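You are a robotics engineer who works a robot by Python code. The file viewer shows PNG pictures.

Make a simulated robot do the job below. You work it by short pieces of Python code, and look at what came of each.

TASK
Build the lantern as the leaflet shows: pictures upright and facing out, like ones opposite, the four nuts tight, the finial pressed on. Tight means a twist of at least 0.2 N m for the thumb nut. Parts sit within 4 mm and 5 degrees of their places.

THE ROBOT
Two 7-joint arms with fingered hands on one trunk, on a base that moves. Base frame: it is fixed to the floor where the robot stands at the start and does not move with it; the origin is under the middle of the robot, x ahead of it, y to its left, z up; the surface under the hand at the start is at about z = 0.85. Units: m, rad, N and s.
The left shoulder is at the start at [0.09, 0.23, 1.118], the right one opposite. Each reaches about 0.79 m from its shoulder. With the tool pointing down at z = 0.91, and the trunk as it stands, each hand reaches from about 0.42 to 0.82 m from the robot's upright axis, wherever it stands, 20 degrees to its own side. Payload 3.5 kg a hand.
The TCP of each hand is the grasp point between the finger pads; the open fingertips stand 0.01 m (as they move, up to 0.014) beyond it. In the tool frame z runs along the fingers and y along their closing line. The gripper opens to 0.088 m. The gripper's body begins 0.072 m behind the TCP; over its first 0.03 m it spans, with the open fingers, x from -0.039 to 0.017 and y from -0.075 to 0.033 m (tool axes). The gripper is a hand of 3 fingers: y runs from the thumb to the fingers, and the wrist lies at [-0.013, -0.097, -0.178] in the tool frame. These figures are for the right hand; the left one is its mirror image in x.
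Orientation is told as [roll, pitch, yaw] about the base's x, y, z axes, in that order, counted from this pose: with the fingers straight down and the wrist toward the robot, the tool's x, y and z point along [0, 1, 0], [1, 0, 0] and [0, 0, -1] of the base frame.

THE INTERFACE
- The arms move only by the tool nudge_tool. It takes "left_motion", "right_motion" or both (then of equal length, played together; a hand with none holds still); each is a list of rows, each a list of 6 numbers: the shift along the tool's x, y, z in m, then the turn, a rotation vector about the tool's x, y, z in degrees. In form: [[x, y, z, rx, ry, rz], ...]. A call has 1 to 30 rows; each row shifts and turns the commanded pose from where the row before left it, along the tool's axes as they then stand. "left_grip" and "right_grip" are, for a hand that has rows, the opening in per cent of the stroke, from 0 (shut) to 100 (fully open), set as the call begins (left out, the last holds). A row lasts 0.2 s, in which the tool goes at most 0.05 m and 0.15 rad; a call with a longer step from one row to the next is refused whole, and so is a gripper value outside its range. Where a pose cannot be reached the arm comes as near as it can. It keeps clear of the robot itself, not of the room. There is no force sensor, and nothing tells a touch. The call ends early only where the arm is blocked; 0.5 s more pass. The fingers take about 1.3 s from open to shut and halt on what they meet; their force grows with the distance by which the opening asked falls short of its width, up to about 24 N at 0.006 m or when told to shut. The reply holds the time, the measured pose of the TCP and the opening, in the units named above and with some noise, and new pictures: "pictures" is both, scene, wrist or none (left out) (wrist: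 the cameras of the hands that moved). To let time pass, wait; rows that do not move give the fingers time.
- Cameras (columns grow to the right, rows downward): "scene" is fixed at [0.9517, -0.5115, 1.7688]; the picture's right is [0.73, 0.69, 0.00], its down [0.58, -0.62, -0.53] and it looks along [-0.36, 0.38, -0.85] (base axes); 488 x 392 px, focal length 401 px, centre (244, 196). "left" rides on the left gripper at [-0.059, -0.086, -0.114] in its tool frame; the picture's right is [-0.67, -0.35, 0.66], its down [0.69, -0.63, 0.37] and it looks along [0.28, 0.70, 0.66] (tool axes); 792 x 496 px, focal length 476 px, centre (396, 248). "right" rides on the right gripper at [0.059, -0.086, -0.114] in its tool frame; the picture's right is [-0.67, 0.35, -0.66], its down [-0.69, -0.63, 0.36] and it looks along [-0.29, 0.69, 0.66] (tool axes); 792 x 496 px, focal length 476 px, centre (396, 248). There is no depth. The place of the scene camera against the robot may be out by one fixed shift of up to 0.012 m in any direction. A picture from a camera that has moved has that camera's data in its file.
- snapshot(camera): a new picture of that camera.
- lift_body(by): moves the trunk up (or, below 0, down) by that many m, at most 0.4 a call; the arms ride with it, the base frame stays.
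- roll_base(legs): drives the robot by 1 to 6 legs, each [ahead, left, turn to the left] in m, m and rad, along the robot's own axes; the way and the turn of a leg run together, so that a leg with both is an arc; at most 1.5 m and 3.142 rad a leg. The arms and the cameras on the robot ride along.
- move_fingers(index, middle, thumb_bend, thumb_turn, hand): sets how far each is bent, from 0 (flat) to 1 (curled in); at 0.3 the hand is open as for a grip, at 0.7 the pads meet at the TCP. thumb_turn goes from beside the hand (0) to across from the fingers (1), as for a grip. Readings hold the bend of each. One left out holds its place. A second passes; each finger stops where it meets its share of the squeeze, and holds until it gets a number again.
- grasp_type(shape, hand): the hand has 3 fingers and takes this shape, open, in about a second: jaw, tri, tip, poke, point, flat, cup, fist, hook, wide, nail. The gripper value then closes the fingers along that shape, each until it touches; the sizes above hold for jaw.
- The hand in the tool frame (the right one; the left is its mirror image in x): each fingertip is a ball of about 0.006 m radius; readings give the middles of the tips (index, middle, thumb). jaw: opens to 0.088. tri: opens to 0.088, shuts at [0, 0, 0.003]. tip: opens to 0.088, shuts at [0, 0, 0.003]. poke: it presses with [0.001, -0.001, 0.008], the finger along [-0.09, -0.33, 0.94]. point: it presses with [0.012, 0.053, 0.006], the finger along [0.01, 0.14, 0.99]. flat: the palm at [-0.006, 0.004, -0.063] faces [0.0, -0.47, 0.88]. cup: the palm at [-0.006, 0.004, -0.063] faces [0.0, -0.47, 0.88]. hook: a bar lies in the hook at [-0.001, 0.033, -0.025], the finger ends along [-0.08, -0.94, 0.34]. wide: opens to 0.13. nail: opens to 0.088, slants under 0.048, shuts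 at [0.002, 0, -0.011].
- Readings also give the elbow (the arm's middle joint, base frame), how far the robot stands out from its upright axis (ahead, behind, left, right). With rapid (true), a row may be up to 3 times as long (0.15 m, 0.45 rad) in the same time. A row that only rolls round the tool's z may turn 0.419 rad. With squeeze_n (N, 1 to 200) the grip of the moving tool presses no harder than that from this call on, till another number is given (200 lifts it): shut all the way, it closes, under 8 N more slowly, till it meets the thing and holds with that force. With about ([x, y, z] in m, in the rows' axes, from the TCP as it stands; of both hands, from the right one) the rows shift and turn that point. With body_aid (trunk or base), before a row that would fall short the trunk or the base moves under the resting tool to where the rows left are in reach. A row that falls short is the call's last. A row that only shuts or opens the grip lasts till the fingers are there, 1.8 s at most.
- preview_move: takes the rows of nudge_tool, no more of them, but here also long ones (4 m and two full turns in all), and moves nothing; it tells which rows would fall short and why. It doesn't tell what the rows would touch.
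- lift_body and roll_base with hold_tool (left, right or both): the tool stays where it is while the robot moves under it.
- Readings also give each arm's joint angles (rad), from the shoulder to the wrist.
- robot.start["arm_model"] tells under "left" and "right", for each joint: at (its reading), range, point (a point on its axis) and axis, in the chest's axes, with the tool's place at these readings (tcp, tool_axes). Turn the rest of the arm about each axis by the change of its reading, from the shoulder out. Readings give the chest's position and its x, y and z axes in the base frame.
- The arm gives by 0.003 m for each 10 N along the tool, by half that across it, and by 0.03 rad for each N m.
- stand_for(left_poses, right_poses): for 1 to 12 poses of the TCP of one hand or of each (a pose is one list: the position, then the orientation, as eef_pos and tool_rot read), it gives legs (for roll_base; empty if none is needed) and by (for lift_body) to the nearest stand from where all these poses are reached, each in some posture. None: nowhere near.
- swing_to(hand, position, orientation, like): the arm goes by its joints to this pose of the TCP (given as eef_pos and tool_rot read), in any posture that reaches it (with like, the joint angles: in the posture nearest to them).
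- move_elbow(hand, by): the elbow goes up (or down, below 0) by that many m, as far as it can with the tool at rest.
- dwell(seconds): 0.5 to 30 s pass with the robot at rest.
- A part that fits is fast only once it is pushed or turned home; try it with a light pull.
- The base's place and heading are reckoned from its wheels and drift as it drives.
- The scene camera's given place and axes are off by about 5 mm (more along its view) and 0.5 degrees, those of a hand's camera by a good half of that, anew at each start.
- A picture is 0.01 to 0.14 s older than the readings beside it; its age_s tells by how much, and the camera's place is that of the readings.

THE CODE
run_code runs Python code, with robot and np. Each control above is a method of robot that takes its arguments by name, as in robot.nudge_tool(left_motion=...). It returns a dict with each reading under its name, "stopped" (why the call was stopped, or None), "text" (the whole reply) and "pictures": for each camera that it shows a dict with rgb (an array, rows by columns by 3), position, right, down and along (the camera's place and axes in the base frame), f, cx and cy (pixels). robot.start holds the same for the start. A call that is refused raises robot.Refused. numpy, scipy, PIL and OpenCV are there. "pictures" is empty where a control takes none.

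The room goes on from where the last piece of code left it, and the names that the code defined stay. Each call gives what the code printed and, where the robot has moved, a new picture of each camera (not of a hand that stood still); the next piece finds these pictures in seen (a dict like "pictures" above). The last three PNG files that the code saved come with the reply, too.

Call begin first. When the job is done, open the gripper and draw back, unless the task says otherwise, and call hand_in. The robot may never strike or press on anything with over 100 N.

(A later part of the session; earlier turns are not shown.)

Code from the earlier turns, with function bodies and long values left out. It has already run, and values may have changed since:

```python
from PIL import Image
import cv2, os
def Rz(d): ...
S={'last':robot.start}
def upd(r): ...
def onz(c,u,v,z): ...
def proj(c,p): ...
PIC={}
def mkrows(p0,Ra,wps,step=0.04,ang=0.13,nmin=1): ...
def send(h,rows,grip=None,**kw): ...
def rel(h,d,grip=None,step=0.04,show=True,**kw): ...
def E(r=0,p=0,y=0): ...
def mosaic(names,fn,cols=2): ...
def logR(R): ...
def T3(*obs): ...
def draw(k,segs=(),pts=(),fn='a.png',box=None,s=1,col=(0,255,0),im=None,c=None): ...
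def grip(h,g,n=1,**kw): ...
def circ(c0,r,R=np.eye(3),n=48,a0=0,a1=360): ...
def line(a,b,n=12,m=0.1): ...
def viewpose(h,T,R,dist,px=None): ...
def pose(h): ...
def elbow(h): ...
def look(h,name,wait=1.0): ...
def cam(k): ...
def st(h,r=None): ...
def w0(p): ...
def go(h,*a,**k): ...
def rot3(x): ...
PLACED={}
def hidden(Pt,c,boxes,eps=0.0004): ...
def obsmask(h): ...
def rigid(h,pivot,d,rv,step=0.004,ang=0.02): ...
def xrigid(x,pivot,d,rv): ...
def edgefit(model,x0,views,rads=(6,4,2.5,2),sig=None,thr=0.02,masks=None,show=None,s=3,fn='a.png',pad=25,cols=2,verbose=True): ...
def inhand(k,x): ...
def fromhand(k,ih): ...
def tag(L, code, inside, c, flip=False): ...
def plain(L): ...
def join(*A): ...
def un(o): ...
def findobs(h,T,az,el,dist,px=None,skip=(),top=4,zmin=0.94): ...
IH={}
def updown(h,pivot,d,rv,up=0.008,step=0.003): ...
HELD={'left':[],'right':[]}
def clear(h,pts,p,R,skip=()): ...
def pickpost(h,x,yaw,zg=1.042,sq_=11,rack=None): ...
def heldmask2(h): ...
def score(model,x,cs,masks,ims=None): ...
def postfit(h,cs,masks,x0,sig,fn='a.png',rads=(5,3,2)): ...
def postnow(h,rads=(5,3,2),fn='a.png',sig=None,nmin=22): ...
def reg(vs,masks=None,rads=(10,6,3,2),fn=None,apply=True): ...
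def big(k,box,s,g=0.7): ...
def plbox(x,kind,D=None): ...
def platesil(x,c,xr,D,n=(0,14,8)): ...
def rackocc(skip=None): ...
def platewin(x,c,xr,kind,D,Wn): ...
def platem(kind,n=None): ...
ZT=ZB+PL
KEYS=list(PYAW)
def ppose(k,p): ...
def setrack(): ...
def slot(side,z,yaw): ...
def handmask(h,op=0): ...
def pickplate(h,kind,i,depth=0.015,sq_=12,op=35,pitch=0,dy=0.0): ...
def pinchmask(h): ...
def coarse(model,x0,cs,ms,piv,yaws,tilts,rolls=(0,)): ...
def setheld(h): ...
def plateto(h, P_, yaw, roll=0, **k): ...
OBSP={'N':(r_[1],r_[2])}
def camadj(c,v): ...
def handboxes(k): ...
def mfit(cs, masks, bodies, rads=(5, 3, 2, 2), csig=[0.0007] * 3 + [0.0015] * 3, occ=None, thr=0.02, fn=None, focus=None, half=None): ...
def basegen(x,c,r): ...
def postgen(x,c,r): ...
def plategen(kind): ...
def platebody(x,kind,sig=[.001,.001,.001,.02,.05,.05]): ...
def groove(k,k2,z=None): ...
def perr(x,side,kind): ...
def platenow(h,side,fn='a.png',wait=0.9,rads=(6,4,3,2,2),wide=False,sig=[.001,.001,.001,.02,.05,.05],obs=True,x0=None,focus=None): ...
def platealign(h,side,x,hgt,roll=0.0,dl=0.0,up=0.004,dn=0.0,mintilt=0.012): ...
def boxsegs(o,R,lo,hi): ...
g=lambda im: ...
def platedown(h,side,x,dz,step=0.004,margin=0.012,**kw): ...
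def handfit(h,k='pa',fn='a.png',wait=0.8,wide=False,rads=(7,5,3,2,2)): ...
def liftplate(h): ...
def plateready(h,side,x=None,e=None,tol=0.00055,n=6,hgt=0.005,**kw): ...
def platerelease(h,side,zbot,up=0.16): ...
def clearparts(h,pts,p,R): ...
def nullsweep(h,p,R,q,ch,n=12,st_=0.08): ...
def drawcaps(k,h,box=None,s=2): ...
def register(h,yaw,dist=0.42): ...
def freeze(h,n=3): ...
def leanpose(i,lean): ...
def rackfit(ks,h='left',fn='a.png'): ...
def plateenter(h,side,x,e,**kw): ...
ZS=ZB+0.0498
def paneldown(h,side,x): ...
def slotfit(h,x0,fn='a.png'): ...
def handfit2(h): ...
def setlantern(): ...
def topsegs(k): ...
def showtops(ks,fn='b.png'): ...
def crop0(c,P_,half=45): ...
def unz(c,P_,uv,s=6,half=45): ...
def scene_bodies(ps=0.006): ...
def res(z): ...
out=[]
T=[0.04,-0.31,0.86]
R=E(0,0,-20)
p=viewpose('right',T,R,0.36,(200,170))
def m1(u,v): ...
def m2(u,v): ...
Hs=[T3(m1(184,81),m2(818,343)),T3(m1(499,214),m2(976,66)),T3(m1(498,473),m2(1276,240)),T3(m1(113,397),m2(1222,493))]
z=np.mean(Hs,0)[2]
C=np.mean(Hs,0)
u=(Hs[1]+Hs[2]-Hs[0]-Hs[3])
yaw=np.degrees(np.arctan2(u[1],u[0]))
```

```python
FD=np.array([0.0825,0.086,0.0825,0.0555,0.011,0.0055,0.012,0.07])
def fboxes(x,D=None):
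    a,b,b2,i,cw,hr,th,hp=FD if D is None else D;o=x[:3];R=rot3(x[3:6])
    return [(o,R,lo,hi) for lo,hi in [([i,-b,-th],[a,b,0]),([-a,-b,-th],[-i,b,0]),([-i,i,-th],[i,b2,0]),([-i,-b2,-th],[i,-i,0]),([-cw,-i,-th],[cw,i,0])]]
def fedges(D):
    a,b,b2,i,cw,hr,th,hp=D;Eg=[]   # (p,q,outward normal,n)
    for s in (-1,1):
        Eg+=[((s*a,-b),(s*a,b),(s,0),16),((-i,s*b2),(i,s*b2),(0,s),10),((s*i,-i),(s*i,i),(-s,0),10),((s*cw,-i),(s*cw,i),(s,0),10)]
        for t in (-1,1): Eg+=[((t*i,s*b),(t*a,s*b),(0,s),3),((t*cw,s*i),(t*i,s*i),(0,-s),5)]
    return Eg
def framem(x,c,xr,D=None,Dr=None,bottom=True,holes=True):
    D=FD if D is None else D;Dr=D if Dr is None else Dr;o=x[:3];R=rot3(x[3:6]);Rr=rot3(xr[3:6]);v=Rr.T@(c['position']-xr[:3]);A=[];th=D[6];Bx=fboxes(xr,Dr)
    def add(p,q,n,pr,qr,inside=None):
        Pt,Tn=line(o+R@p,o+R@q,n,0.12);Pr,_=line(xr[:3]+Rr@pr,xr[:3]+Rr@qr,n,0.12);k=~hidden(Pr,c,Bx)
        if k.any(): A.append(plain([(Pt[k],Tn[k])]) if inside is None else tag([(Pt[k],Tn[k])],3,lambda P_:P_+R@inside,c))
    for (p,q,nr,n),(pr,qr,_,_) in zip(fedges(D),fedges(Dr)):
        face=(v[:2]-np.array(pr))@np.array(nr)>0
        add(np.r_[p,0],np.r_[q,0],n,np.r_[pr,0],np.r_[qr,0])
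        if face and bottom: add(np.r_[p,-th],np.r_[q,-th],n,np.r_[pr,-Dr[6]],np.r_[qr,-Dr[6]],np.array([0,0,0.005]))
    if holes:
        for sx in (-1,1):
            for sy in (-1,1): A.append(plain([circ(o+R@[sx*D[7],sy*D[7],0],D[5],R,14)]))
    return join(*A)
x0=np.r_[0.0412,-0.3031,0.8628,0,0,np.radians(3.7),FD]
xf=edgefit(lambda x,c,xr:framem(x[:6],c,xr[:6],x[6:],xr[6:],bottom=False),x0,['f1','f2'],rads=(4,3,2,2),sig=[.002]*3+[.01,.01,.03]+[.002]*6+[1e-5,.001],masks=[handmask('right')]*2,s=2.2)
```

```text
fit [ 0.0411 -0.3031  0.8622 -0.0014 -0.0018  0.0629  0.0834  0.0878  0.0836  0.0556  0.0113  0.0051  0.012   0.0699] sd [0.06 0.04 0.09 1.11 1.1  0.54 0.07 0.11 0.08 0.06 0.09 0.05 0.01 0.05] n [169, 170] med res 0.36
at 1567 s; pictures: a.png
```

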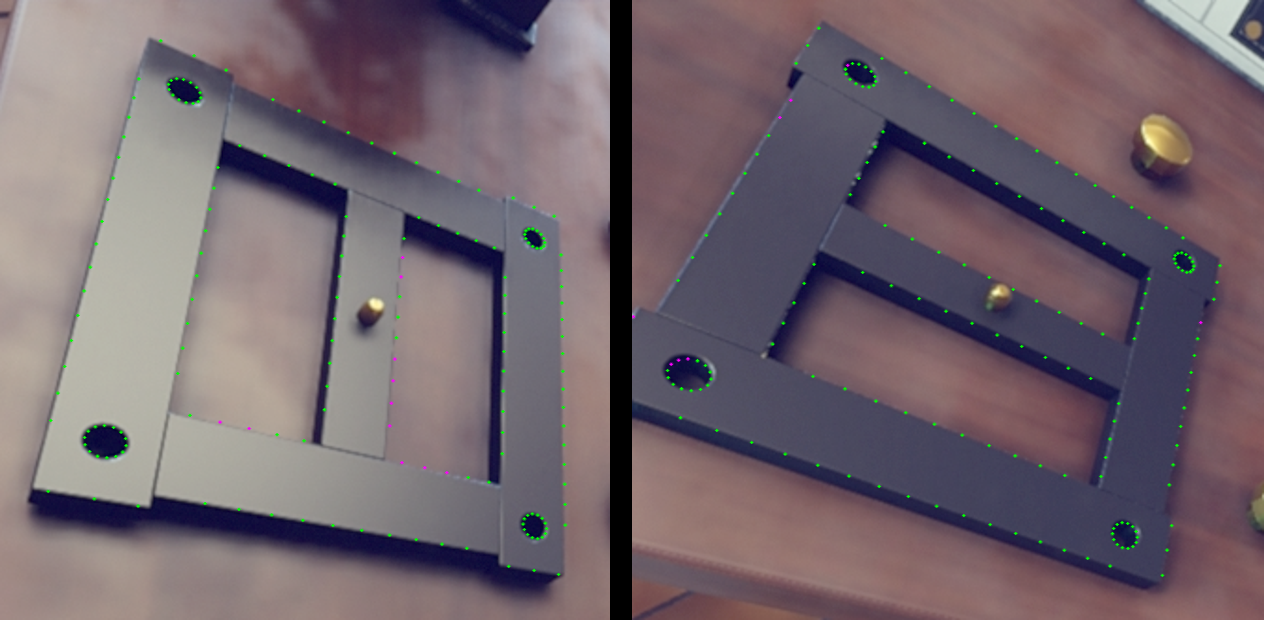

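```python
FD=np.array([0.0835,0.0878,0.0836,0.0556,0.0112,0.0051,0.012,0.07]);XF=np.r_[0.0411,-0.3031,0.8622,0,0,0.0629]
Rf=E(0,0,np.degrees(XF[5]))
go('right',[0.0411,-0.3031,0.97],Rf)
for g in (18,25,35,48):
    grip('right',g,squeeze_n=200);print(g,S['last']['right_fingertips'])
print(elbow('right'))
```

```text
right t 1568.9 p [ 0.0411 -0.3019  0.9687] rpy [0.  0.1 3.5] w 0.0182 q [ 0.32  0.56 -0.03  1.72  0.92 -1.6   0.74] stop None
   err mm [ 0.   1.2 -1.3] deg [-0.   0.1 -0.1] clear (0.154, 'cam', 'lantern')
right t 1569.6 p [ 0.0412 -0.3018  0.9686] rpy [-0.1  0.1  3.4] w 0.0154 q [ 0.32  0.56 -0.03  1.72  0.92 -1.6   0.74] stop None
18 [[0.0045, 0.0136, 0.0027], [-0.0101, 0.0133, 0.0024], [0.0, -0.0147, 0.0019]]
right t 1570.2 p [ 0.0414 -0.3019  0.9685] rpy [-0.1  0.1  3.4] w 0.022 q [ 0.32  0.56 -0.03  1.72  0.92 -1.6   0.74] stop None
25 [[0.0059, 0.0167, 0.0024], [-0.0093, 0.0171, 0.0031], [-0.0005, -0.0173, 0.0018]]
right t 1570.9 p [ 0.0414 -0.3019  0.9685] rpy [-0.1  0.1  3.4] w 0.0299 q [ 0.32  0.56 -0.03  1.72  0.92 -1.6   0.74] stop None
35 [[0.0046, 0.0214, 0.0029], [-0.0105, 0.0214, 0.0026], [-0.001, -0.0222, 0.0023]]
right t 1571.7 p [ 0.0413 -0.3019  0.9685] rpy [-0.1  0.1  3.4] w 0.041 q [ 0.32  0.56 -0.03  1.72  0.92 -1.6   0.74] stop None
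48 [[0.005, 0.0269, 0.0028], [-0.0101, 0.0273, 0.0036], [-0.0007, -0.0285, 0.0021]]
[-0.3199 -0.3962  1.0602]
at 1572 s; pictures: scene, right
```

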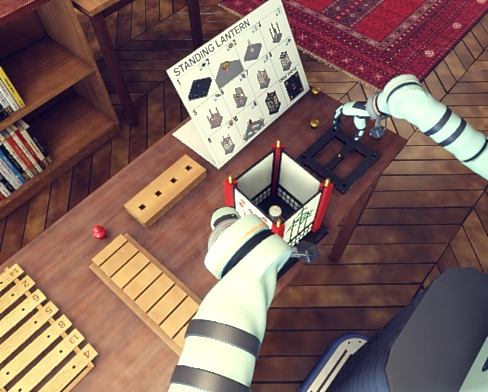

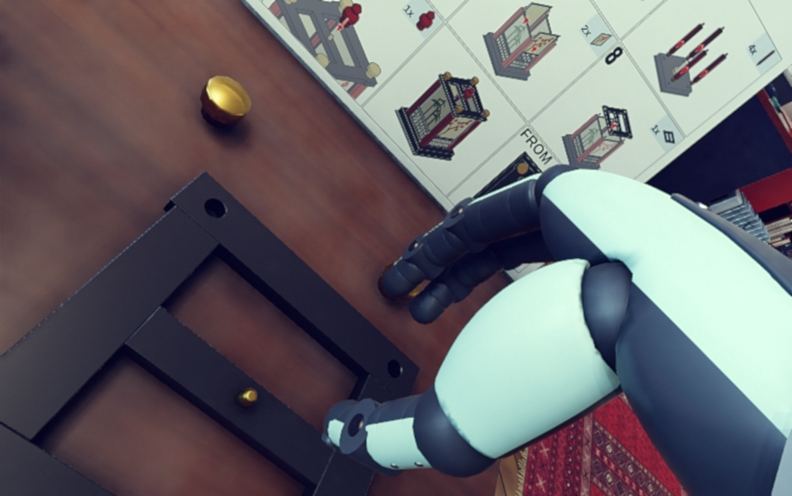

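```python
upd(robot.move_elbow(hand='right',by=0.1));st('right')
def openmask(h):
    m=np.ones((496,792),np.uint8)*255
    pl=np.array([(0,270),(150,160),(245,145),(335,185),(400,230),(425,275),(410,315),(385,335),(420,385),(470,400),(482,440),(440,472),(380,475),(300,470),(230,420),(130,496),(0,496)])
    if h=='right': pl=np.stack([791-pl[:,0],pl[:,1]+9],1)
    cv2.fillPoly(m,[pl],0);return m
def framefit(k,x0,mask,fn='a.png',sig=[.003,.003,.0003,.001,.001,.03],rads=(6,4,2,2)):
    return edgefit(lambda x,c,xr:framem(x,c,xr,bottom=False),x0,[k],rads=rads,sig=sig,masks=[mask],s=2.0,fn=fn)
go('right',[0.0411,-0.3031,0.90],Rf,step=0.015,margin=0.01)
look('right','f3');x=framefit('f3',XF,openmask('right'));print(inhand('f3',x),elbow('right'))
```

```text
right t 1572.8 p [ 0.042  -0.302   0.9687] rpy [-0.2  0.1  3.4] w 0.041 q [ 0.48  1.02 -0.56  1.73  1.03 -1.25  1.07] stop None
right t 1574.4 p [ 0.0391 -0.303   0.9005] rpy [0.1 0.1 3.5] w 0.041 q [ 0.42  0.92 -0.6   1.59  0.88 -1.08  0.99] stop None
   err mm [-2.   0.1  0.5] deg [ 0.1  0.1 -0.1] clear (0.103, 'palm', 'table')
fit [ 0.0407 -0.3013  0.8624 -0.0003 -0.0004  0.0608] sd [0.13 0.05 0.17 0.93 0.9  1.  ] n [62] med res 0.46
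(array([0.0017, 0.0013, 0.038 ]), array([[ 0.0005,  1.    ,  0.0007],
       [ 1.    , -0.0005,  0.001 ],
       [ 0.001 ,  0.0007, -1.    ]])) [-0.3005 -0.4602  1.1292]
at 1575 s; pictures: scene, right, a.png
```

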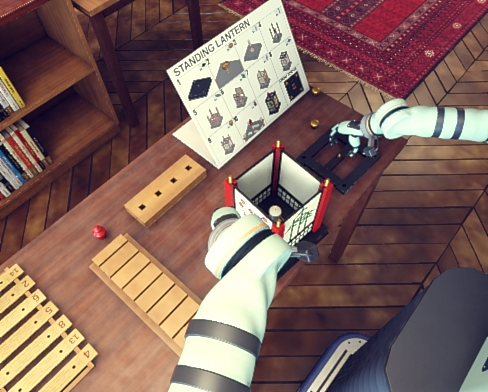

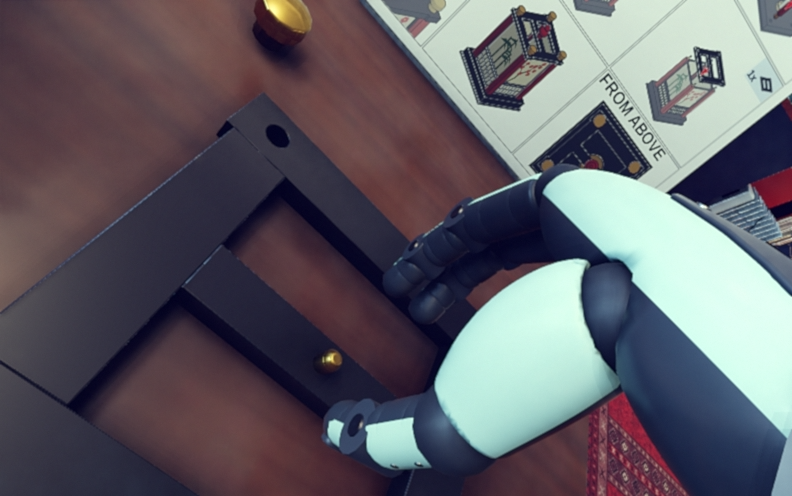

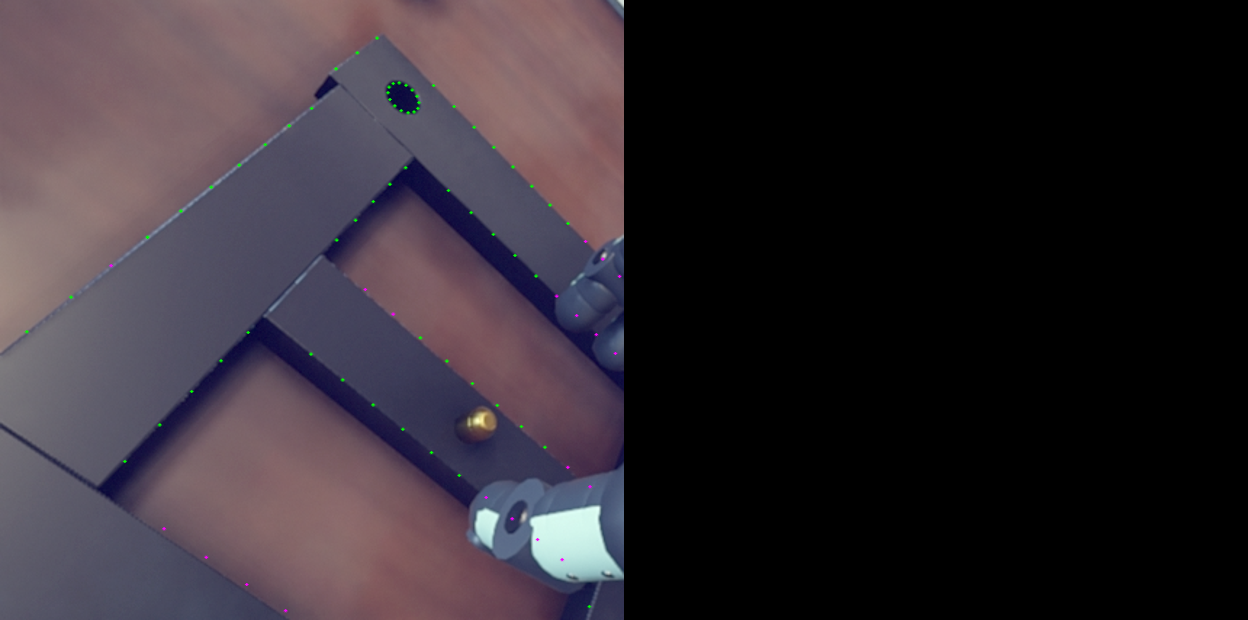

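```python
p,R=pose('right');d=R@[0.0032,0.0018,0.0]
send('right',mkrows(p,R,[(p+d+[0,0,-0.02],R),(p+d+[0,0,-0.0402],R)],0.005));look('right','f3');x=framefit('f3',x,openmask('right'),fn=None);print(inhand('f3',x)[0],pose('right')[0])
grip('right',12,squeeze_n=200);upd(robot.dwell(seconds=0.6));print(S['last']['right_fingertips'])
rel('right',[0,0,0.015],step=0.004);look('right','f4');print(S['last']['right_fingertips'])
x0=fromhand('f4',inhand('f3',x));x=framefit('f4',x0,handmask('right'),sig=[.002,.002,.002,.03,.03,.03]);IH['right']=inhand('f4',x);print(IH['right'])
```

```text
fit [ 0.0411 -0.3014  0.8621 -0.0009  0.0002  0.0619] sd [0.12 0.04 0.12 0.8  0.86 0.85] n [58] med res 0.47
[-0.0011 -0.0008 -0.0017] [ 0.0419 -0.3002  0.8601]
right t 1580.1 p [ 0.042  -0.3001  0.8598] rpy [ 0.1 -0.1  3.5] w 0.0175 q [ 0.41  0.85 -0.63  1.47  0.79 -0.97  0.95] stop None
[[0.005, 0.0137, 0.0029], [-0.0093, 0.0135, 0.0034], [-0.0006, -0.014, 0.002]]
right t 1581.9 p [ 0.0423 -0.2996  0.8749] rpy [ 0.1 -0.1  3.5] w 0.0172 q [ 0.42  0.87 -0.62  1.51  0.82 -1.02  0.96] stop None
   moved mm [ 0.7  0.7 15.1]
[[0.005, 0.0137, 0.0029], [-0.0093, 0.0135, 0.0034], [-0.0008, -0.0135, 0.0018]]
fit [ 0.0415 -0.3023  0.876  -0.0032 -0.0087  0.0549] sd [0.13 0.04 0.14 1.5  2.18 0.78] n [56] med res 0.39
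(array([-0.0018, -0.0004, -0.001 ]), array([[-0.0047,  1.    ,  0.0024],
       [ 1.    ,  0.0047, -0.0083],
       [-0.0083,  0.0024, -1.    ]]))
at 1583 s; pictures: scene, right, a.png
```

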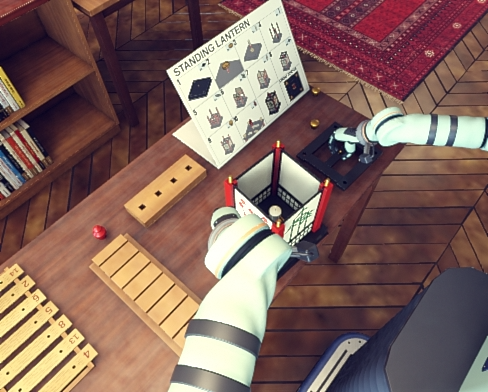

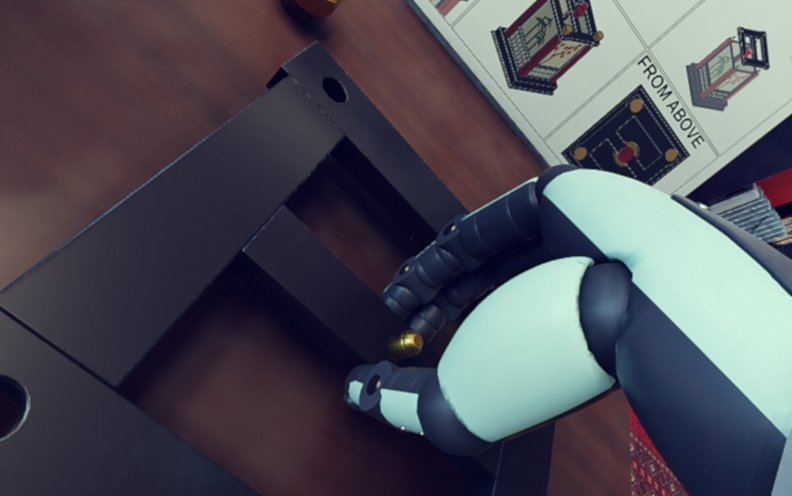

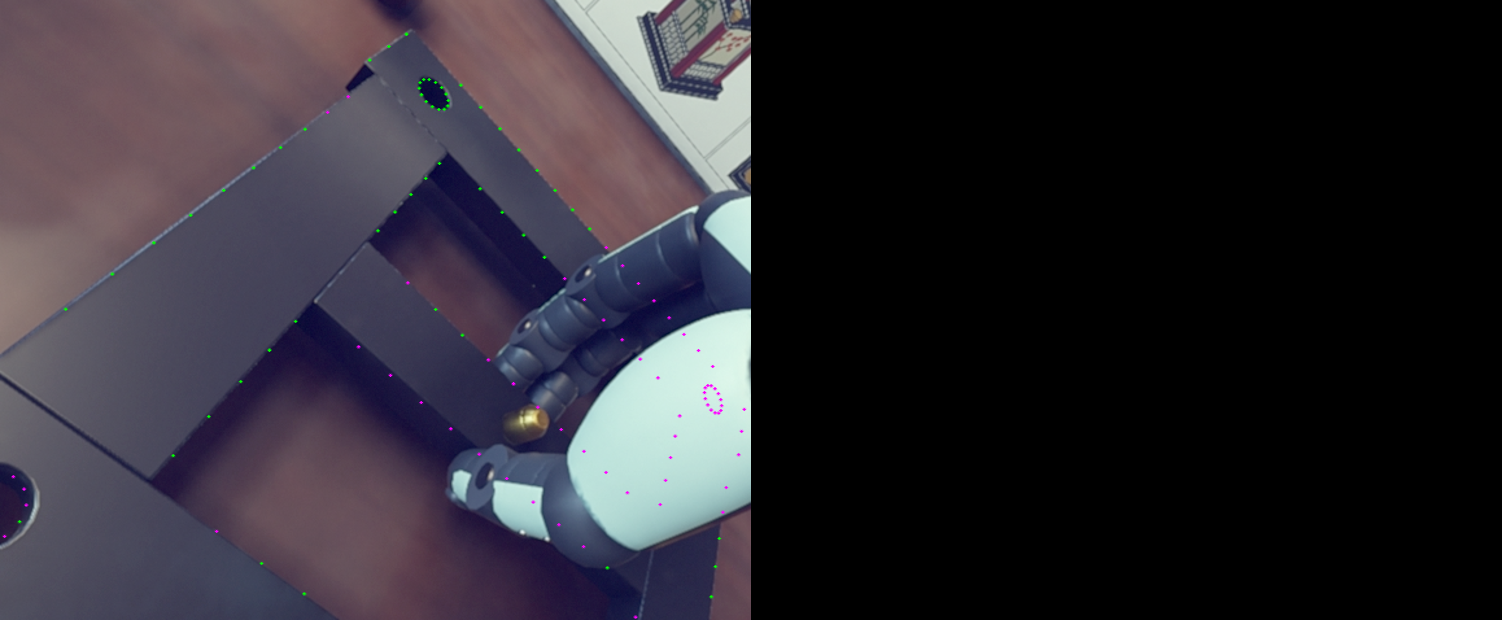

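```python
def setheldframe():
    o,Ri=IH['right'];K=[o+Ri@[a*0.075,b*0.078,-0.006] for a,b in ((1,1),(1,-1),(-1,-1),(-1,1))]
    HELD['right']=[(K[i],K[(i+1)%4],0.012) for i in range(4)]
def frameto(P_,yaw=0,**k):
    o,Ri=IH['right'];Rt=Rz(yaw)@Ri.T;return go('right',np.array(P_)-Rt@o,Rt,**k)
setheldframe()
frameto([0.041,-0.30,1.15],2,step=0.015)
frameto([0,0,1.15],0,step=0.015)
print(elbow('right'),S['last']['right_fingertips'])
res=findobs('left',[0,0,1.085],135,28,0.38,px=(600,170),top=6)
```

```text
right t 1588.2 p [ 0.0429 -0.3022  1.1501] rpy [0.5 0.4 2.3] w 0.0163 q [ 0.76  1.24 -0.47  1.86  1.53 -1.65  1.23] stop None
   err mm [ 1.6 -4.1  1.1] deg [ 0.3 -0.1  0. ] clear (0.142, 'held', 'lantern')
right t 1595.6 p [-0.0032  0.0034  1.1487] rpy [0.2 0.5 0.5] w 0.016 q [ 1.32  0.57 -0.98  1.77  1.55 -2.15  2.13] stop None
   err mm [-3.6  1.5 -0.3] deg [0.1 0.  0.3] clear (0.037, 'held', 'lantern')
[-0.143  -0.2893  1.265 ] [[0.0046, 0.0142, 0.0035], [-0.0095, 0.0133, 0.0028], [-0.001, -0.0143, 0.0015]]
1.47 [-0.117  0.21   1.171] [-23. -19. -18.] (600, 170) (0.14, 'palm', 'other') 0.125
1.47 [-0.107  0.208  1.187] [ -9. -24. -30.] (600, 170) (0.125, 'palm', 'other') 0.107
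1.46 [-0.13   0.208  1.157] [-34. -12.  -7.] (600, 170) (0.154, 'palm', 'other') 0.135
1.45 [-0.1    0.203  1.204] [  5. -26. -43.] (600, 170) (0.109, 'palm', 'other') 0.087
1.43 [-0.096  0.194  1.22 ] [ 20. -25. -56.] (600, 170) (0.094, 'palm', 'other') 0.066
1.43 [-0.145  0.202  1.146] [-44.  -3.   1.] (600, 170) (0.167, 'palm', 'other') 0.13
at 1596 s; pictures: scene, right
```

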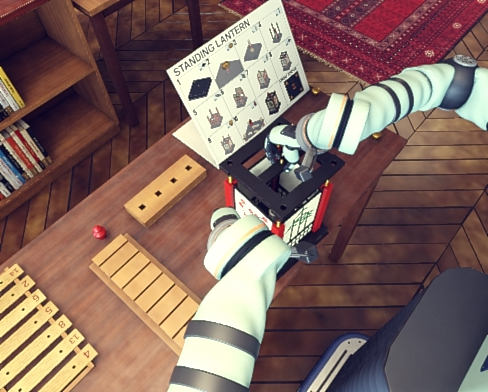

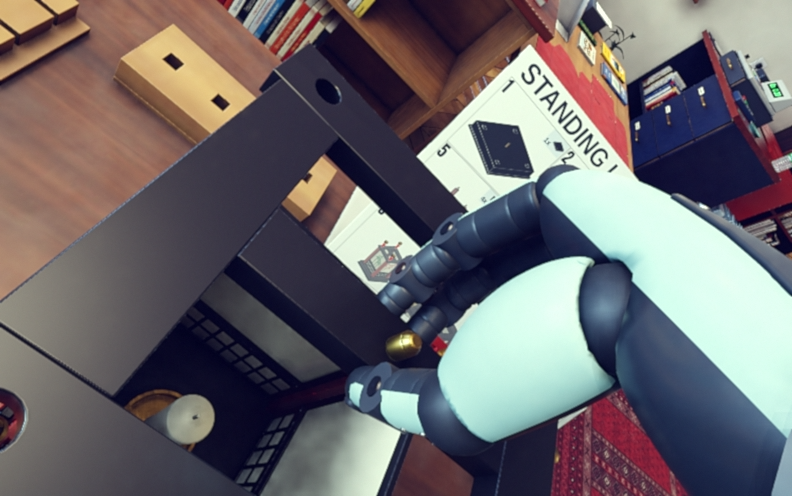

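```python
go('left',res[1][1],res[1][2]);OBSP['T1']=(res[1][1],res[1][2])
def framebody(x,sig=[.002,.002,.001,.012,.012,.015]):
    return dict(name='fr',x=x,gen=lambda x,c,r:framem(x,c,x),piv=lambda x:x[:3],sig=np.array(sig),box=lambda x:fboxes(x),eps=0.0008)
def framenow(views=None,wait=0.9,fn='a.png',rads=(6,4,3,2,2),x0=None):
    look('right','pa',wait)
    if views is None: look('left','pb',0);views=['pb']
    x0=fromhand('pa',IH['right']) if x0 is None else x0
    cs=[cam('pa')]+[cam(k) for k in views];ms=[handmask('right')]+[obsmask('left')]*len(views)
    B=scene_bodies(0.004)+[framebody(x0)]
    mfit(cs,ms,B,rads=rads,occ=[[]]+[handboxes('pa')]*len(views),fn=fn,focus=[[a*0.09,b*0.09,z] for a in (-1,1) for b in (-1,1) for z in (1.05,x0[2])])
    for b in B[1:5]:
        if sum(b['n'])>25: PLACED[b['name']]=b['x']
    x=B[-1]['x'];dc=S['cacc'][:6];c0=cs[0]['position'];IH['right']=inhand('pa',xrigid(x,c0+dc[:3],-dc[:3],-dc[3:]));S['B']=B
    R=rot3(x[3:6]);print('frame',x[:3].round(4),np.degrees(x[3:]).round(2),'n',B[-1]['n'],B[-1]['res'],'sd',(B[-1]['sd']*1000).round(2),'ih',(IH['right'][0]*1000).round(1),'cam',(S['cacc']*1000).round(1))
    e={}
    for k,b in zip(KEYS,B[1:5]):
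        P_=PLACED[k];e[k]=x[:3]+R@[k[0],k[1],-FD[6]]-(P_[:3]+rot3(P_[3:6])[:,2]*0.018);print('   ',k,'hole-stud mm',(e[k]*1000).round(1),'post',((P_[:2]-k)*1000).round(1),b['n'])
    return x,e
for k in KEYS: PLACED[k]=ppose(k,np.zeros(3))
x,e=framenow()
```

```text
left t 1597.5 p [-0.1072  0.2072  1.1884] rpy [ -9.6 -23.7 -29.5] w 0.0203 q [ 1.07  1.62 -1.05  2.31  1.36 -0.44  0.74] stop None
   err mm [-0.1 -1.3  1.6] deg [-0.   0.1  0.1] clear (0.098, 'palm', 'other')
frame [-0.0033  0.0008  1.149 ] [-0.84  0.44  0.18] n [54, 130] 0.46 sd [0.29 0.3  0.25 1.13 1.22 1.16] ih [-1.6  0.3 -1. ] cam [ 0.2 -1.2 -0.8  2.6 -1.1 -0.2 -0.4  0.6 -0.6 -2.7 -0.1 -0.1]
    (0.07, -0.07) hole-stud mm [-3.8  1.3 45.6] post [ 0.6 -0.4] [8, 21]
    (0.07, 0.07) hole-stud mm [-3.9  1.2 43.5] post [ 0.3 -0.3] [0, 51]
    (-0.07, -0.07) hole-stud mm [-3.2  0.5 46.7] post [0. 0.] [0, 20]
    (-0.07, 0.07) hole-stud mm [-4.6  1.9 44.6] post [ 1.  -1.4] [0, 43]
at 1598 s; pictures: scene, left, a.png
```

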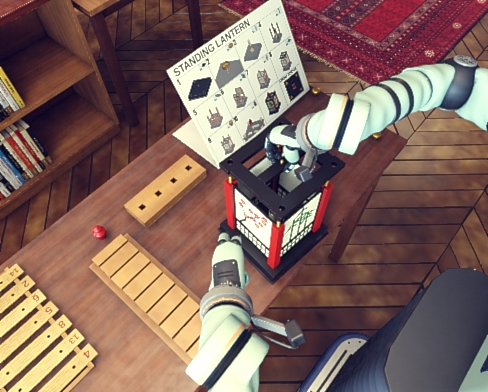

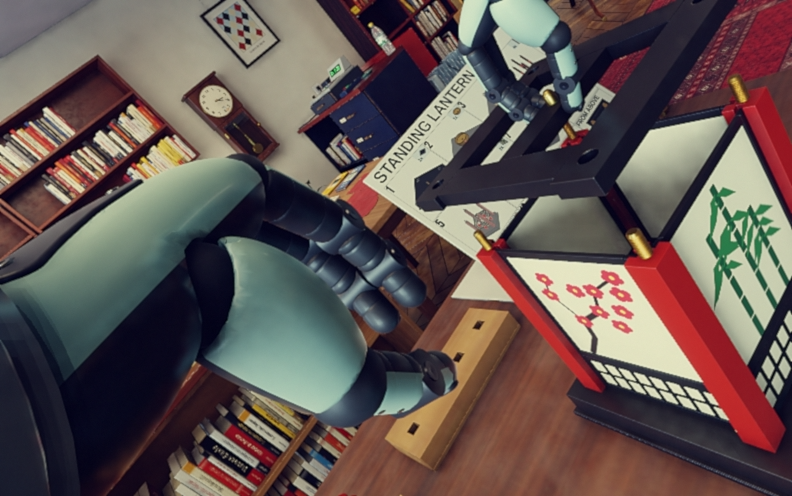

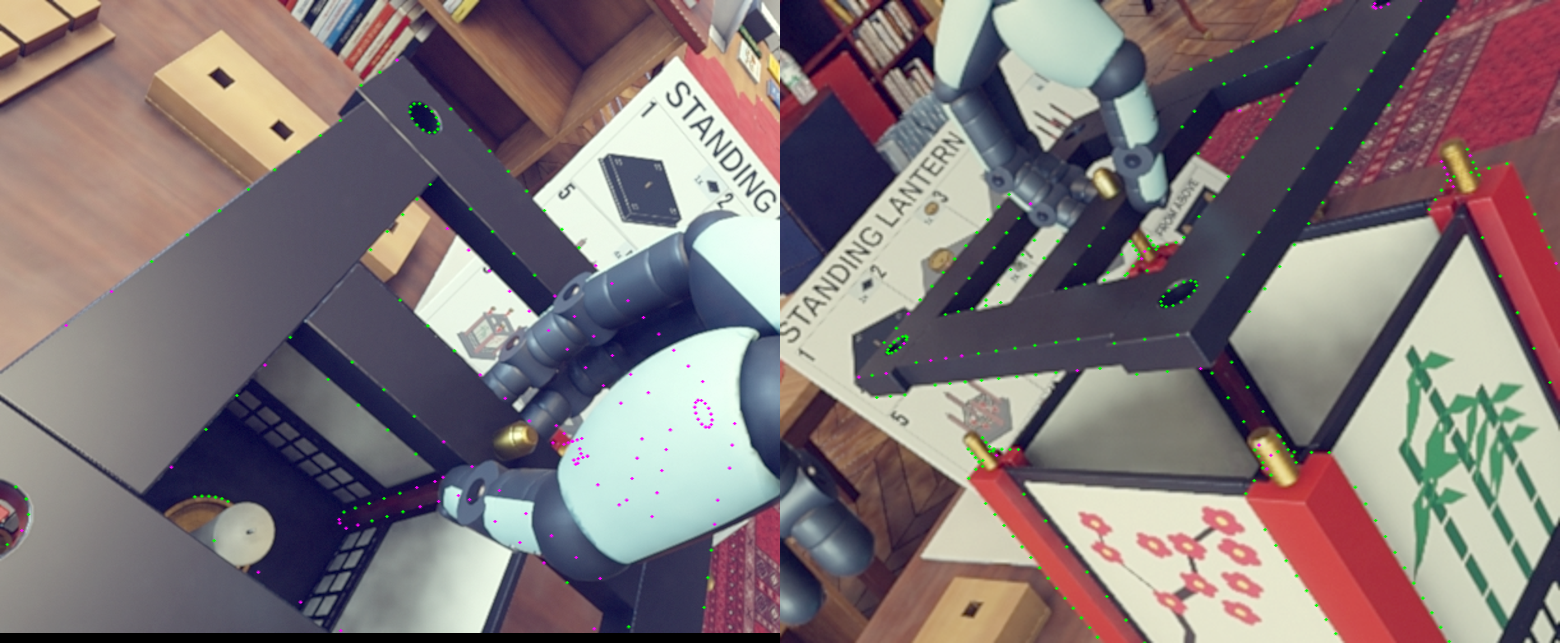

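```python
def framealign(x,c,gap,yaw=0.0,up=0.004):
    rv=logR(Rz(yaw)@rot3(x[3:6]).T);d=np.r_[c,ZT+0.018+0.012+gap]-x[:3]
    return updown('right',x[:3],d,rv,up=up)
framealign(x,[0.0002,-0.0002],0.012);x,e=framenow(fn=None)
framealign(x,[0.0002,-0.0002],0.005);x,e=framenow()
res2=findobs('left',[0,0,1.085],85,25,0.36,px=(600,170),top=4)
res3=findobs('left',[0,0,1.085],185,20,0.34,px=(600,170),top=4)
```

```text
frame [ 0.0009 -0.0007  1.1151] [-0.13  0.02  1.02] n [55, 142] 0.52 sd [0.27 0.29 0.28 1.18 1.25 1.11] ih [-1.8  0.3 -1.1] cam [-0.8 -0.7 -0.2  1.9 -0.5 -0.6 -0.   0.4 -0.2 -2.3  0.9  0.3]
    (0.07, -0.07) hole-stud mm [ 1.4  0.9 11.3] post [ 0.6 -0.4] [2, 5]
    (0.07, 0.07) hole-stud mm [-1.   1.3 11. ] post [ 0.6 -0.7] [0, 50]
    (-0.07, -0.07) hole-stud mm [ 2.1 -1.9 11.3] post [0. 0.] [0, 22]
    (-0.07, 0.07) hole-stud mm [-1.8 -0.5 11. ] post [ 1.3 -1.3] [0, 42]
frame [0.0005 0.0007 1.1084] [ 0.16 -0.2  -0.31] n [53, 138] 0.51 sd [0.27 0.27 0.29 1.2  1.23 1.09] ih [-1.9  0.3 -1.1] cam [-0.4 -0.5 -0.4  2.6 -1.1 -0.2 -0.   0.5 -0.2 -2.5  0.9  0.1]
    (0.07, -0.07) hole-stud mm [-0.5  0.7  4.5] post [ 0.6 -0.4] [4, 2]
    (0.07, 0.07) hole-stud mm [0.  1.1 4.9] post [ 0.8 -0.7] [0, 44]
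    (-0.07, -0.07) hole-stud mm [0.1 1.1 4. ] post [0. 0.] [0, 15]
    (-0.07, 0.07) hole-stud mm [-0.5  3.3  4.4] post [ 1.3 -2.1] [0, 36]
0.87 [-0.006  0.234  1.118] [-76.  35. -33.] (600, 170) (0.201, 'palm', 'lantern') 0.128
0.71 [0.059 0.174 1.234] [  51.  -14. -133.] (600, 170) (0.157, 'palm', 'other') 0.109
0.7 [0.073 0.179 1.222] [  40.  -21. -123.] (600, 170) (0.172, 'palm', 'other') 0.118
0.69 [0.042 0.172 1.242] [  62.   -5. -141.] (600, 170) (0.145, 'palm', 'other') 0.093
0.72 [-0.217  0.007  1.091] [-58.   0.  56.] (600, 170) (0.15, 'upper', 'table') 0.106
0.68 [-0.217 -0.011  1.087] [-66.  12.  61.] (600, 170) (0.157, 'upper', 'table') 0.108
0.64 [-0.215 -0.03   1.087] [-74.  23.  63.] (600, 170) (0.154, 'upper', 'table') 0.11
-0.26 [-0.168 -0.003  1.223] [ 73.   0. -46.] (600, 170) (0.046, 'palm', 'other') 0.022
at 1605 s; pictures: scene, right, a.png
```

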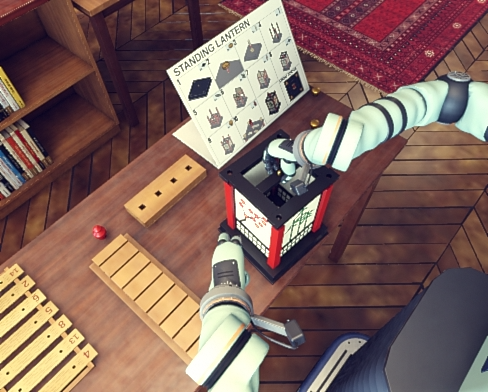

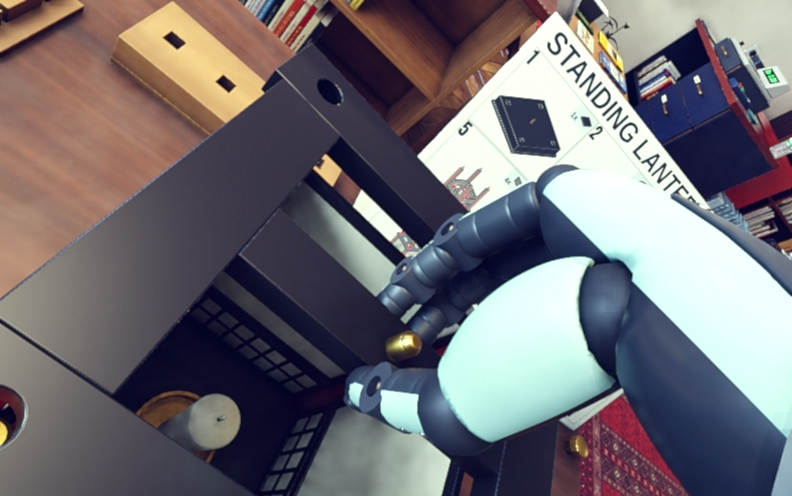

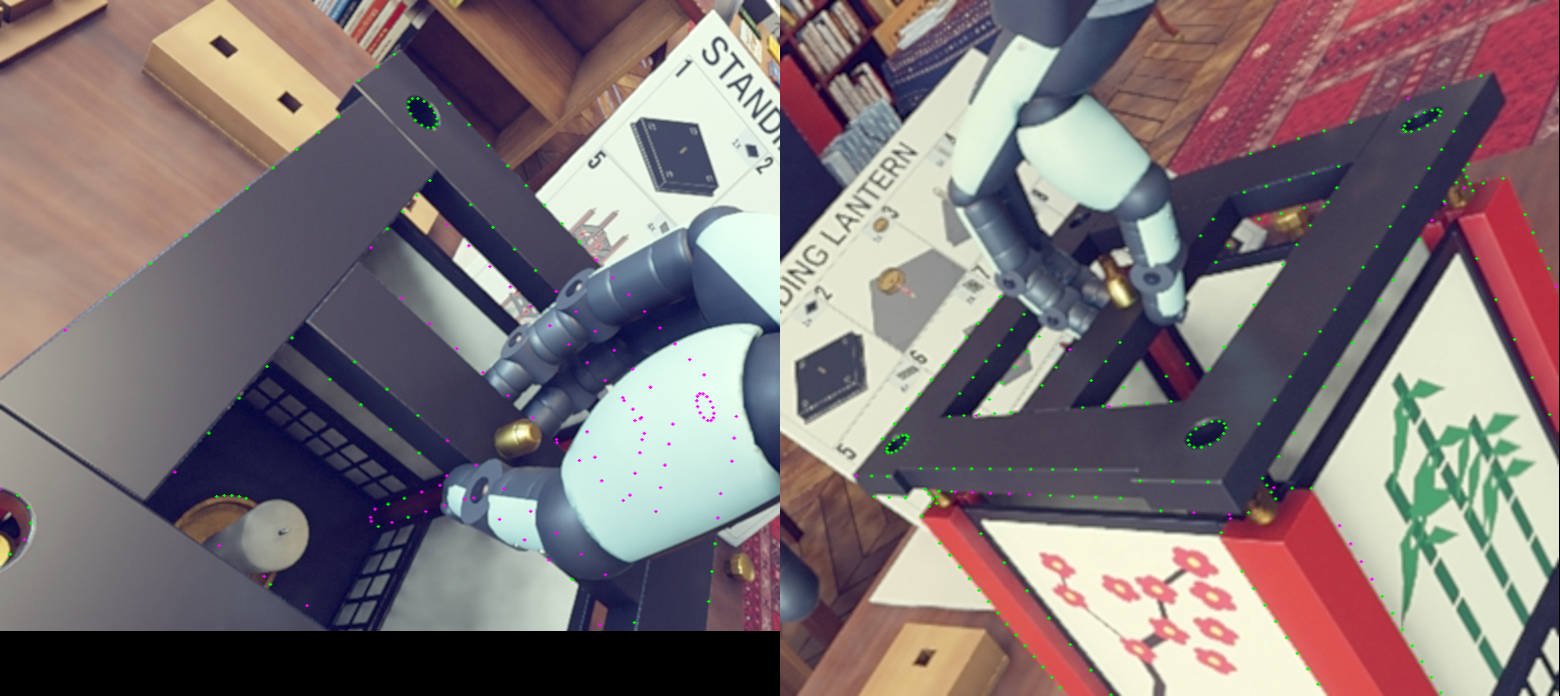

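```python
PIC['pb1']=PIC['pb']
p,R=OBSP['T1'];Q=Rz(-45);p2=Q@p+[0,0,-0.04];R2=Q@R
go('left',p2,R2,step=0.03);OBSP['T2']=(p2,R2);look('left','pb2')
PIN={k:ppose(k,np.array(v)*[.001,.001,1]) for k,v in {(0.07,-0.07):(0.3,-0.3,0.02),(0.07,0.07):(0.3,-0.7,-0.01),(-0.07,-0.07):(-0.4,-0.4,-0.005),(-0.07,0.07):(-0.2,0.0,0.01)}.items()}
x,e=framenow(views=['pb1','pb2'],wait=0)
```

```text
Traceback (most recent call last):
  File "code243", line 3, in <module>
    go('left',p2,R2,step=0.03);OBSP['T2']=(p2,R2);look('left','pb2')
    ~~^^^^^^^^^^^^^^^^^^^^^^^^
  File "code56", line 21, in go
    setother(h);return _go(h,*a,**k)
                       ~~~^^^^^^^^^^
  File "code18", line 72, in go
    if 'every row is in reach' not in r['text']: raise Unsafe(r['text'].split('\n')[0])
                                                 ^^^^^^^^^^^^^^^^^^^^^^^^^^^^^^^^^^^^^^
Unsafe: left hand would fall short: row 1 (row 1: the arm is stretched; short by 0.004 m and 0.017 rad; another posture of the arm reaches the last pose; with body_aid the robot looks for a place from which the rows are in reach)
at 1605 s; pictures: scene
```

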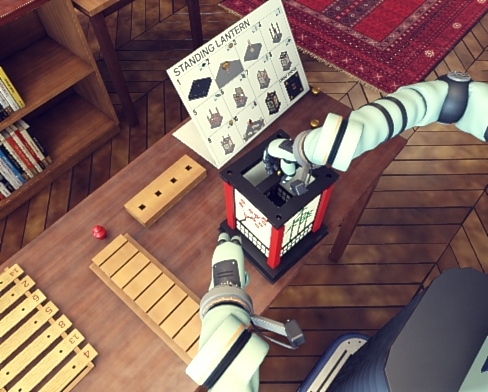

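```python
p,R=OBSP['T1'];Q=Rz(-33);p2=Q@p*[0.9,0.9,1]+[0,0,-0.04];R2=Q@R
go('left',p2,R2,step=0.03);OBSP['T2']=(p2,R2);look('left','pb2')
PIN={k:ppose(k,np.array(v)*[.001,.001,1]) for k,v in {(0.07,-0.07):(0.3,-0.3,0.02),(0.07,0.07):(0.3,-0.7,-0.01),(-0.07,-0.07):(-0.4,-0.4,-0.005),(-0.07,0.07):(-0.2,0.0,0.01)}.items()}
x,e=framenow(views=['pb1','pb2'],wait=0)
```

```text
left t 1606.1 p [0.0204 0.2079 1.1473] rpy [ -9.2 -23.8 -62.8] w 0.0203 q [ 1.07  0.97 -0.85  1.28  2.6  -1.23 -0.63] stop None
   err mm [-1.  -1.9  0.5] deg [ 0.1 -0.2 -0.1] clear (0.127, 'palm', 'other')
frame [-0.0006  0.0013  1.1091] [ 0.24 -0.1  -0.26] n [48, 138, 122] 0.46 sd [0.08 0.14 0.14 0.77 0.73 0.77] ih [-1.9  0.2 -1.3] cam [-1.5  0.1 -0.1  2.5 -2.6  0.2 -0.5  0.6  0.3 -2.2  0.7 -0.2 -0.9 -0.1 -1.1  0.4  1.  -1.1]
    (0.07, -0.07) hole-stud mm [-1.2  1.4  5.1] post [ 0.3 -0.3] [3, 2, 8]
    (0.07, 0.07) hole-stud mm [-0.6  1.8  5.6] post [ 0.3 -0.7] [0, 43, 45]
    (-0.07, -0.07) hole-stud mm [-0.5  2.1  4.8] post [-0.4 -0.4] [0, 13, 3]
    (-0.07, 0.07) hole-stud mm [-0.1  1.7  5.4] post [-0.2 -0. ] [0, 34, 38]
at 1607 s; pictures: scene, left, a.png
```

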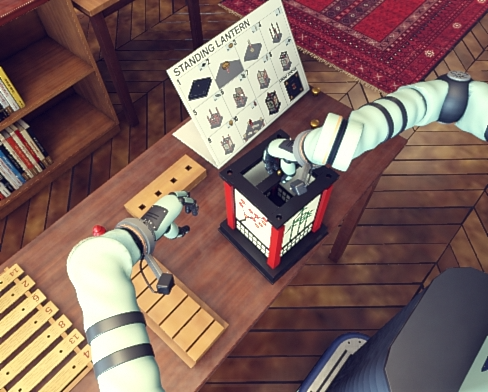

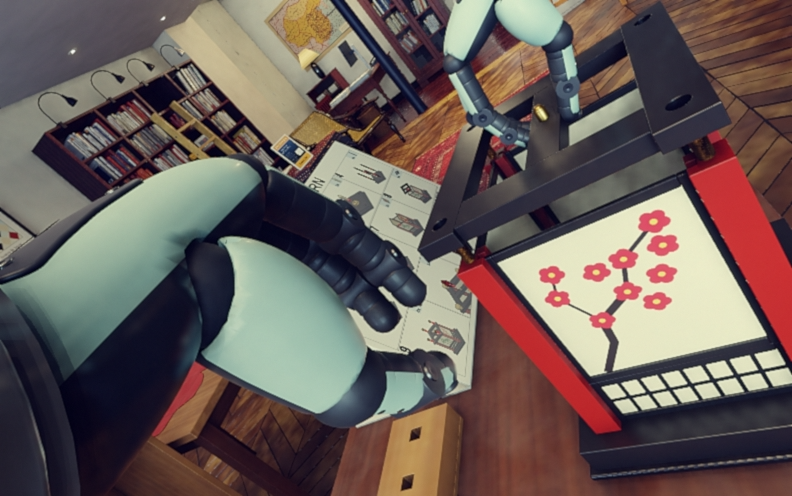

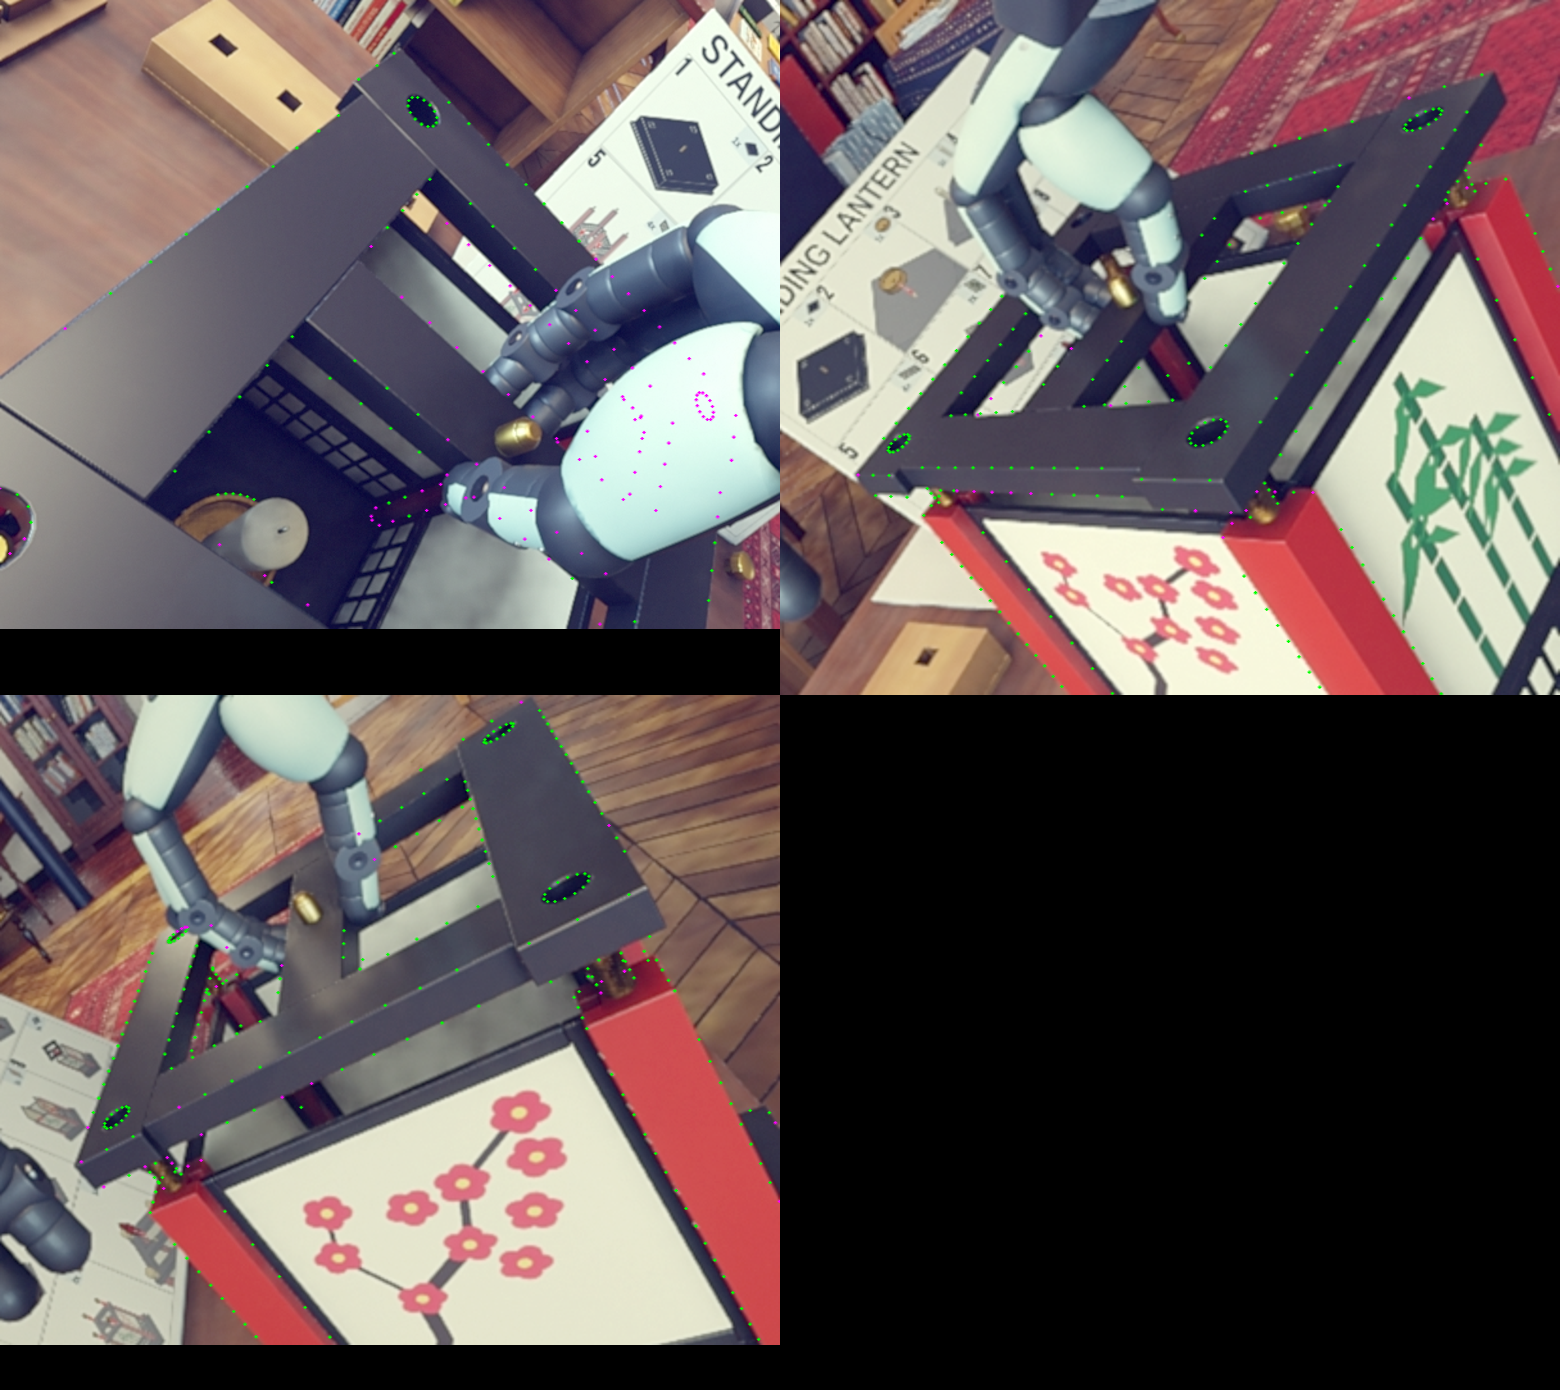

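```python
def holeview(x,fn='b.png'):
    c=S['cs'][0];R=rot3(x[3:6]);k=(-0.07,0.07);segs=[]
    def ring(c0,r): P_=circ(c0,r,n=40)[0];return [(P_[i],P_[(i+1)%40]) for i in range(0,40,2)]
    segs=ring(x[:3]+R@[k[0],k[1],0],0.0051)+ring(x[:3]+R@[k[0],k[1],-0.012],0.005)
    im=draw(None,segs=segs,fn=None,box=[0,370,90,460],s=8,c=c)
    im=draw(None,segs=ring(PLACED[k][:3]+[0,0,0.018],0.0032),fn=None,box=[0,370,90,460],s=8,c=c,im=im,col=(255,0,255))
    Image.fromarray((255*(im/255.)**0.6).astype(np.uint8)).save(fn)
holeview(x,'c.png')
rigid('right',x[:3],np.array([0.0006,-0.0017,-0.002]),np.radians([-0.2,0.1,0.2]),step=0.001)
x,e=framenow(fn=None);holeview(x)
```

```text
frame [-0.0004 -0.0007  1.1078] [-0.11  0.26  0.18] n [50, 122] 0.38 sd [0.09 0.22 0.18 0.98 0.92 0.97] ih [-1.9  0.2 -1.3] cam [-2.4  0.3  0.3  1.8 -1.8  0.4 -0.7 -0.  -0.5  0.6  1.8 -0.7]
    (0.07, -0.07) hole-stud mm [-0.5 -0.2  3.7] post [ 0.3 -0.3] [3, 8]
    (0.07, 0.07) hole-stud mm [-1.   0.2  3.5] post [ 0.3 -0.7] [0, 46]
    (-0.07, -0.07) hole-stud mm [ 0.3 -0.5  4.4] post [-0.4 -0.4] [0, 3]
    (-0.07, 0.07) hole-stud mm [-0.4 -1.   4.1] post [-0.2  0. ] [0, 41]
at 1609 s; pictures: scene, c.png, b.png
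```

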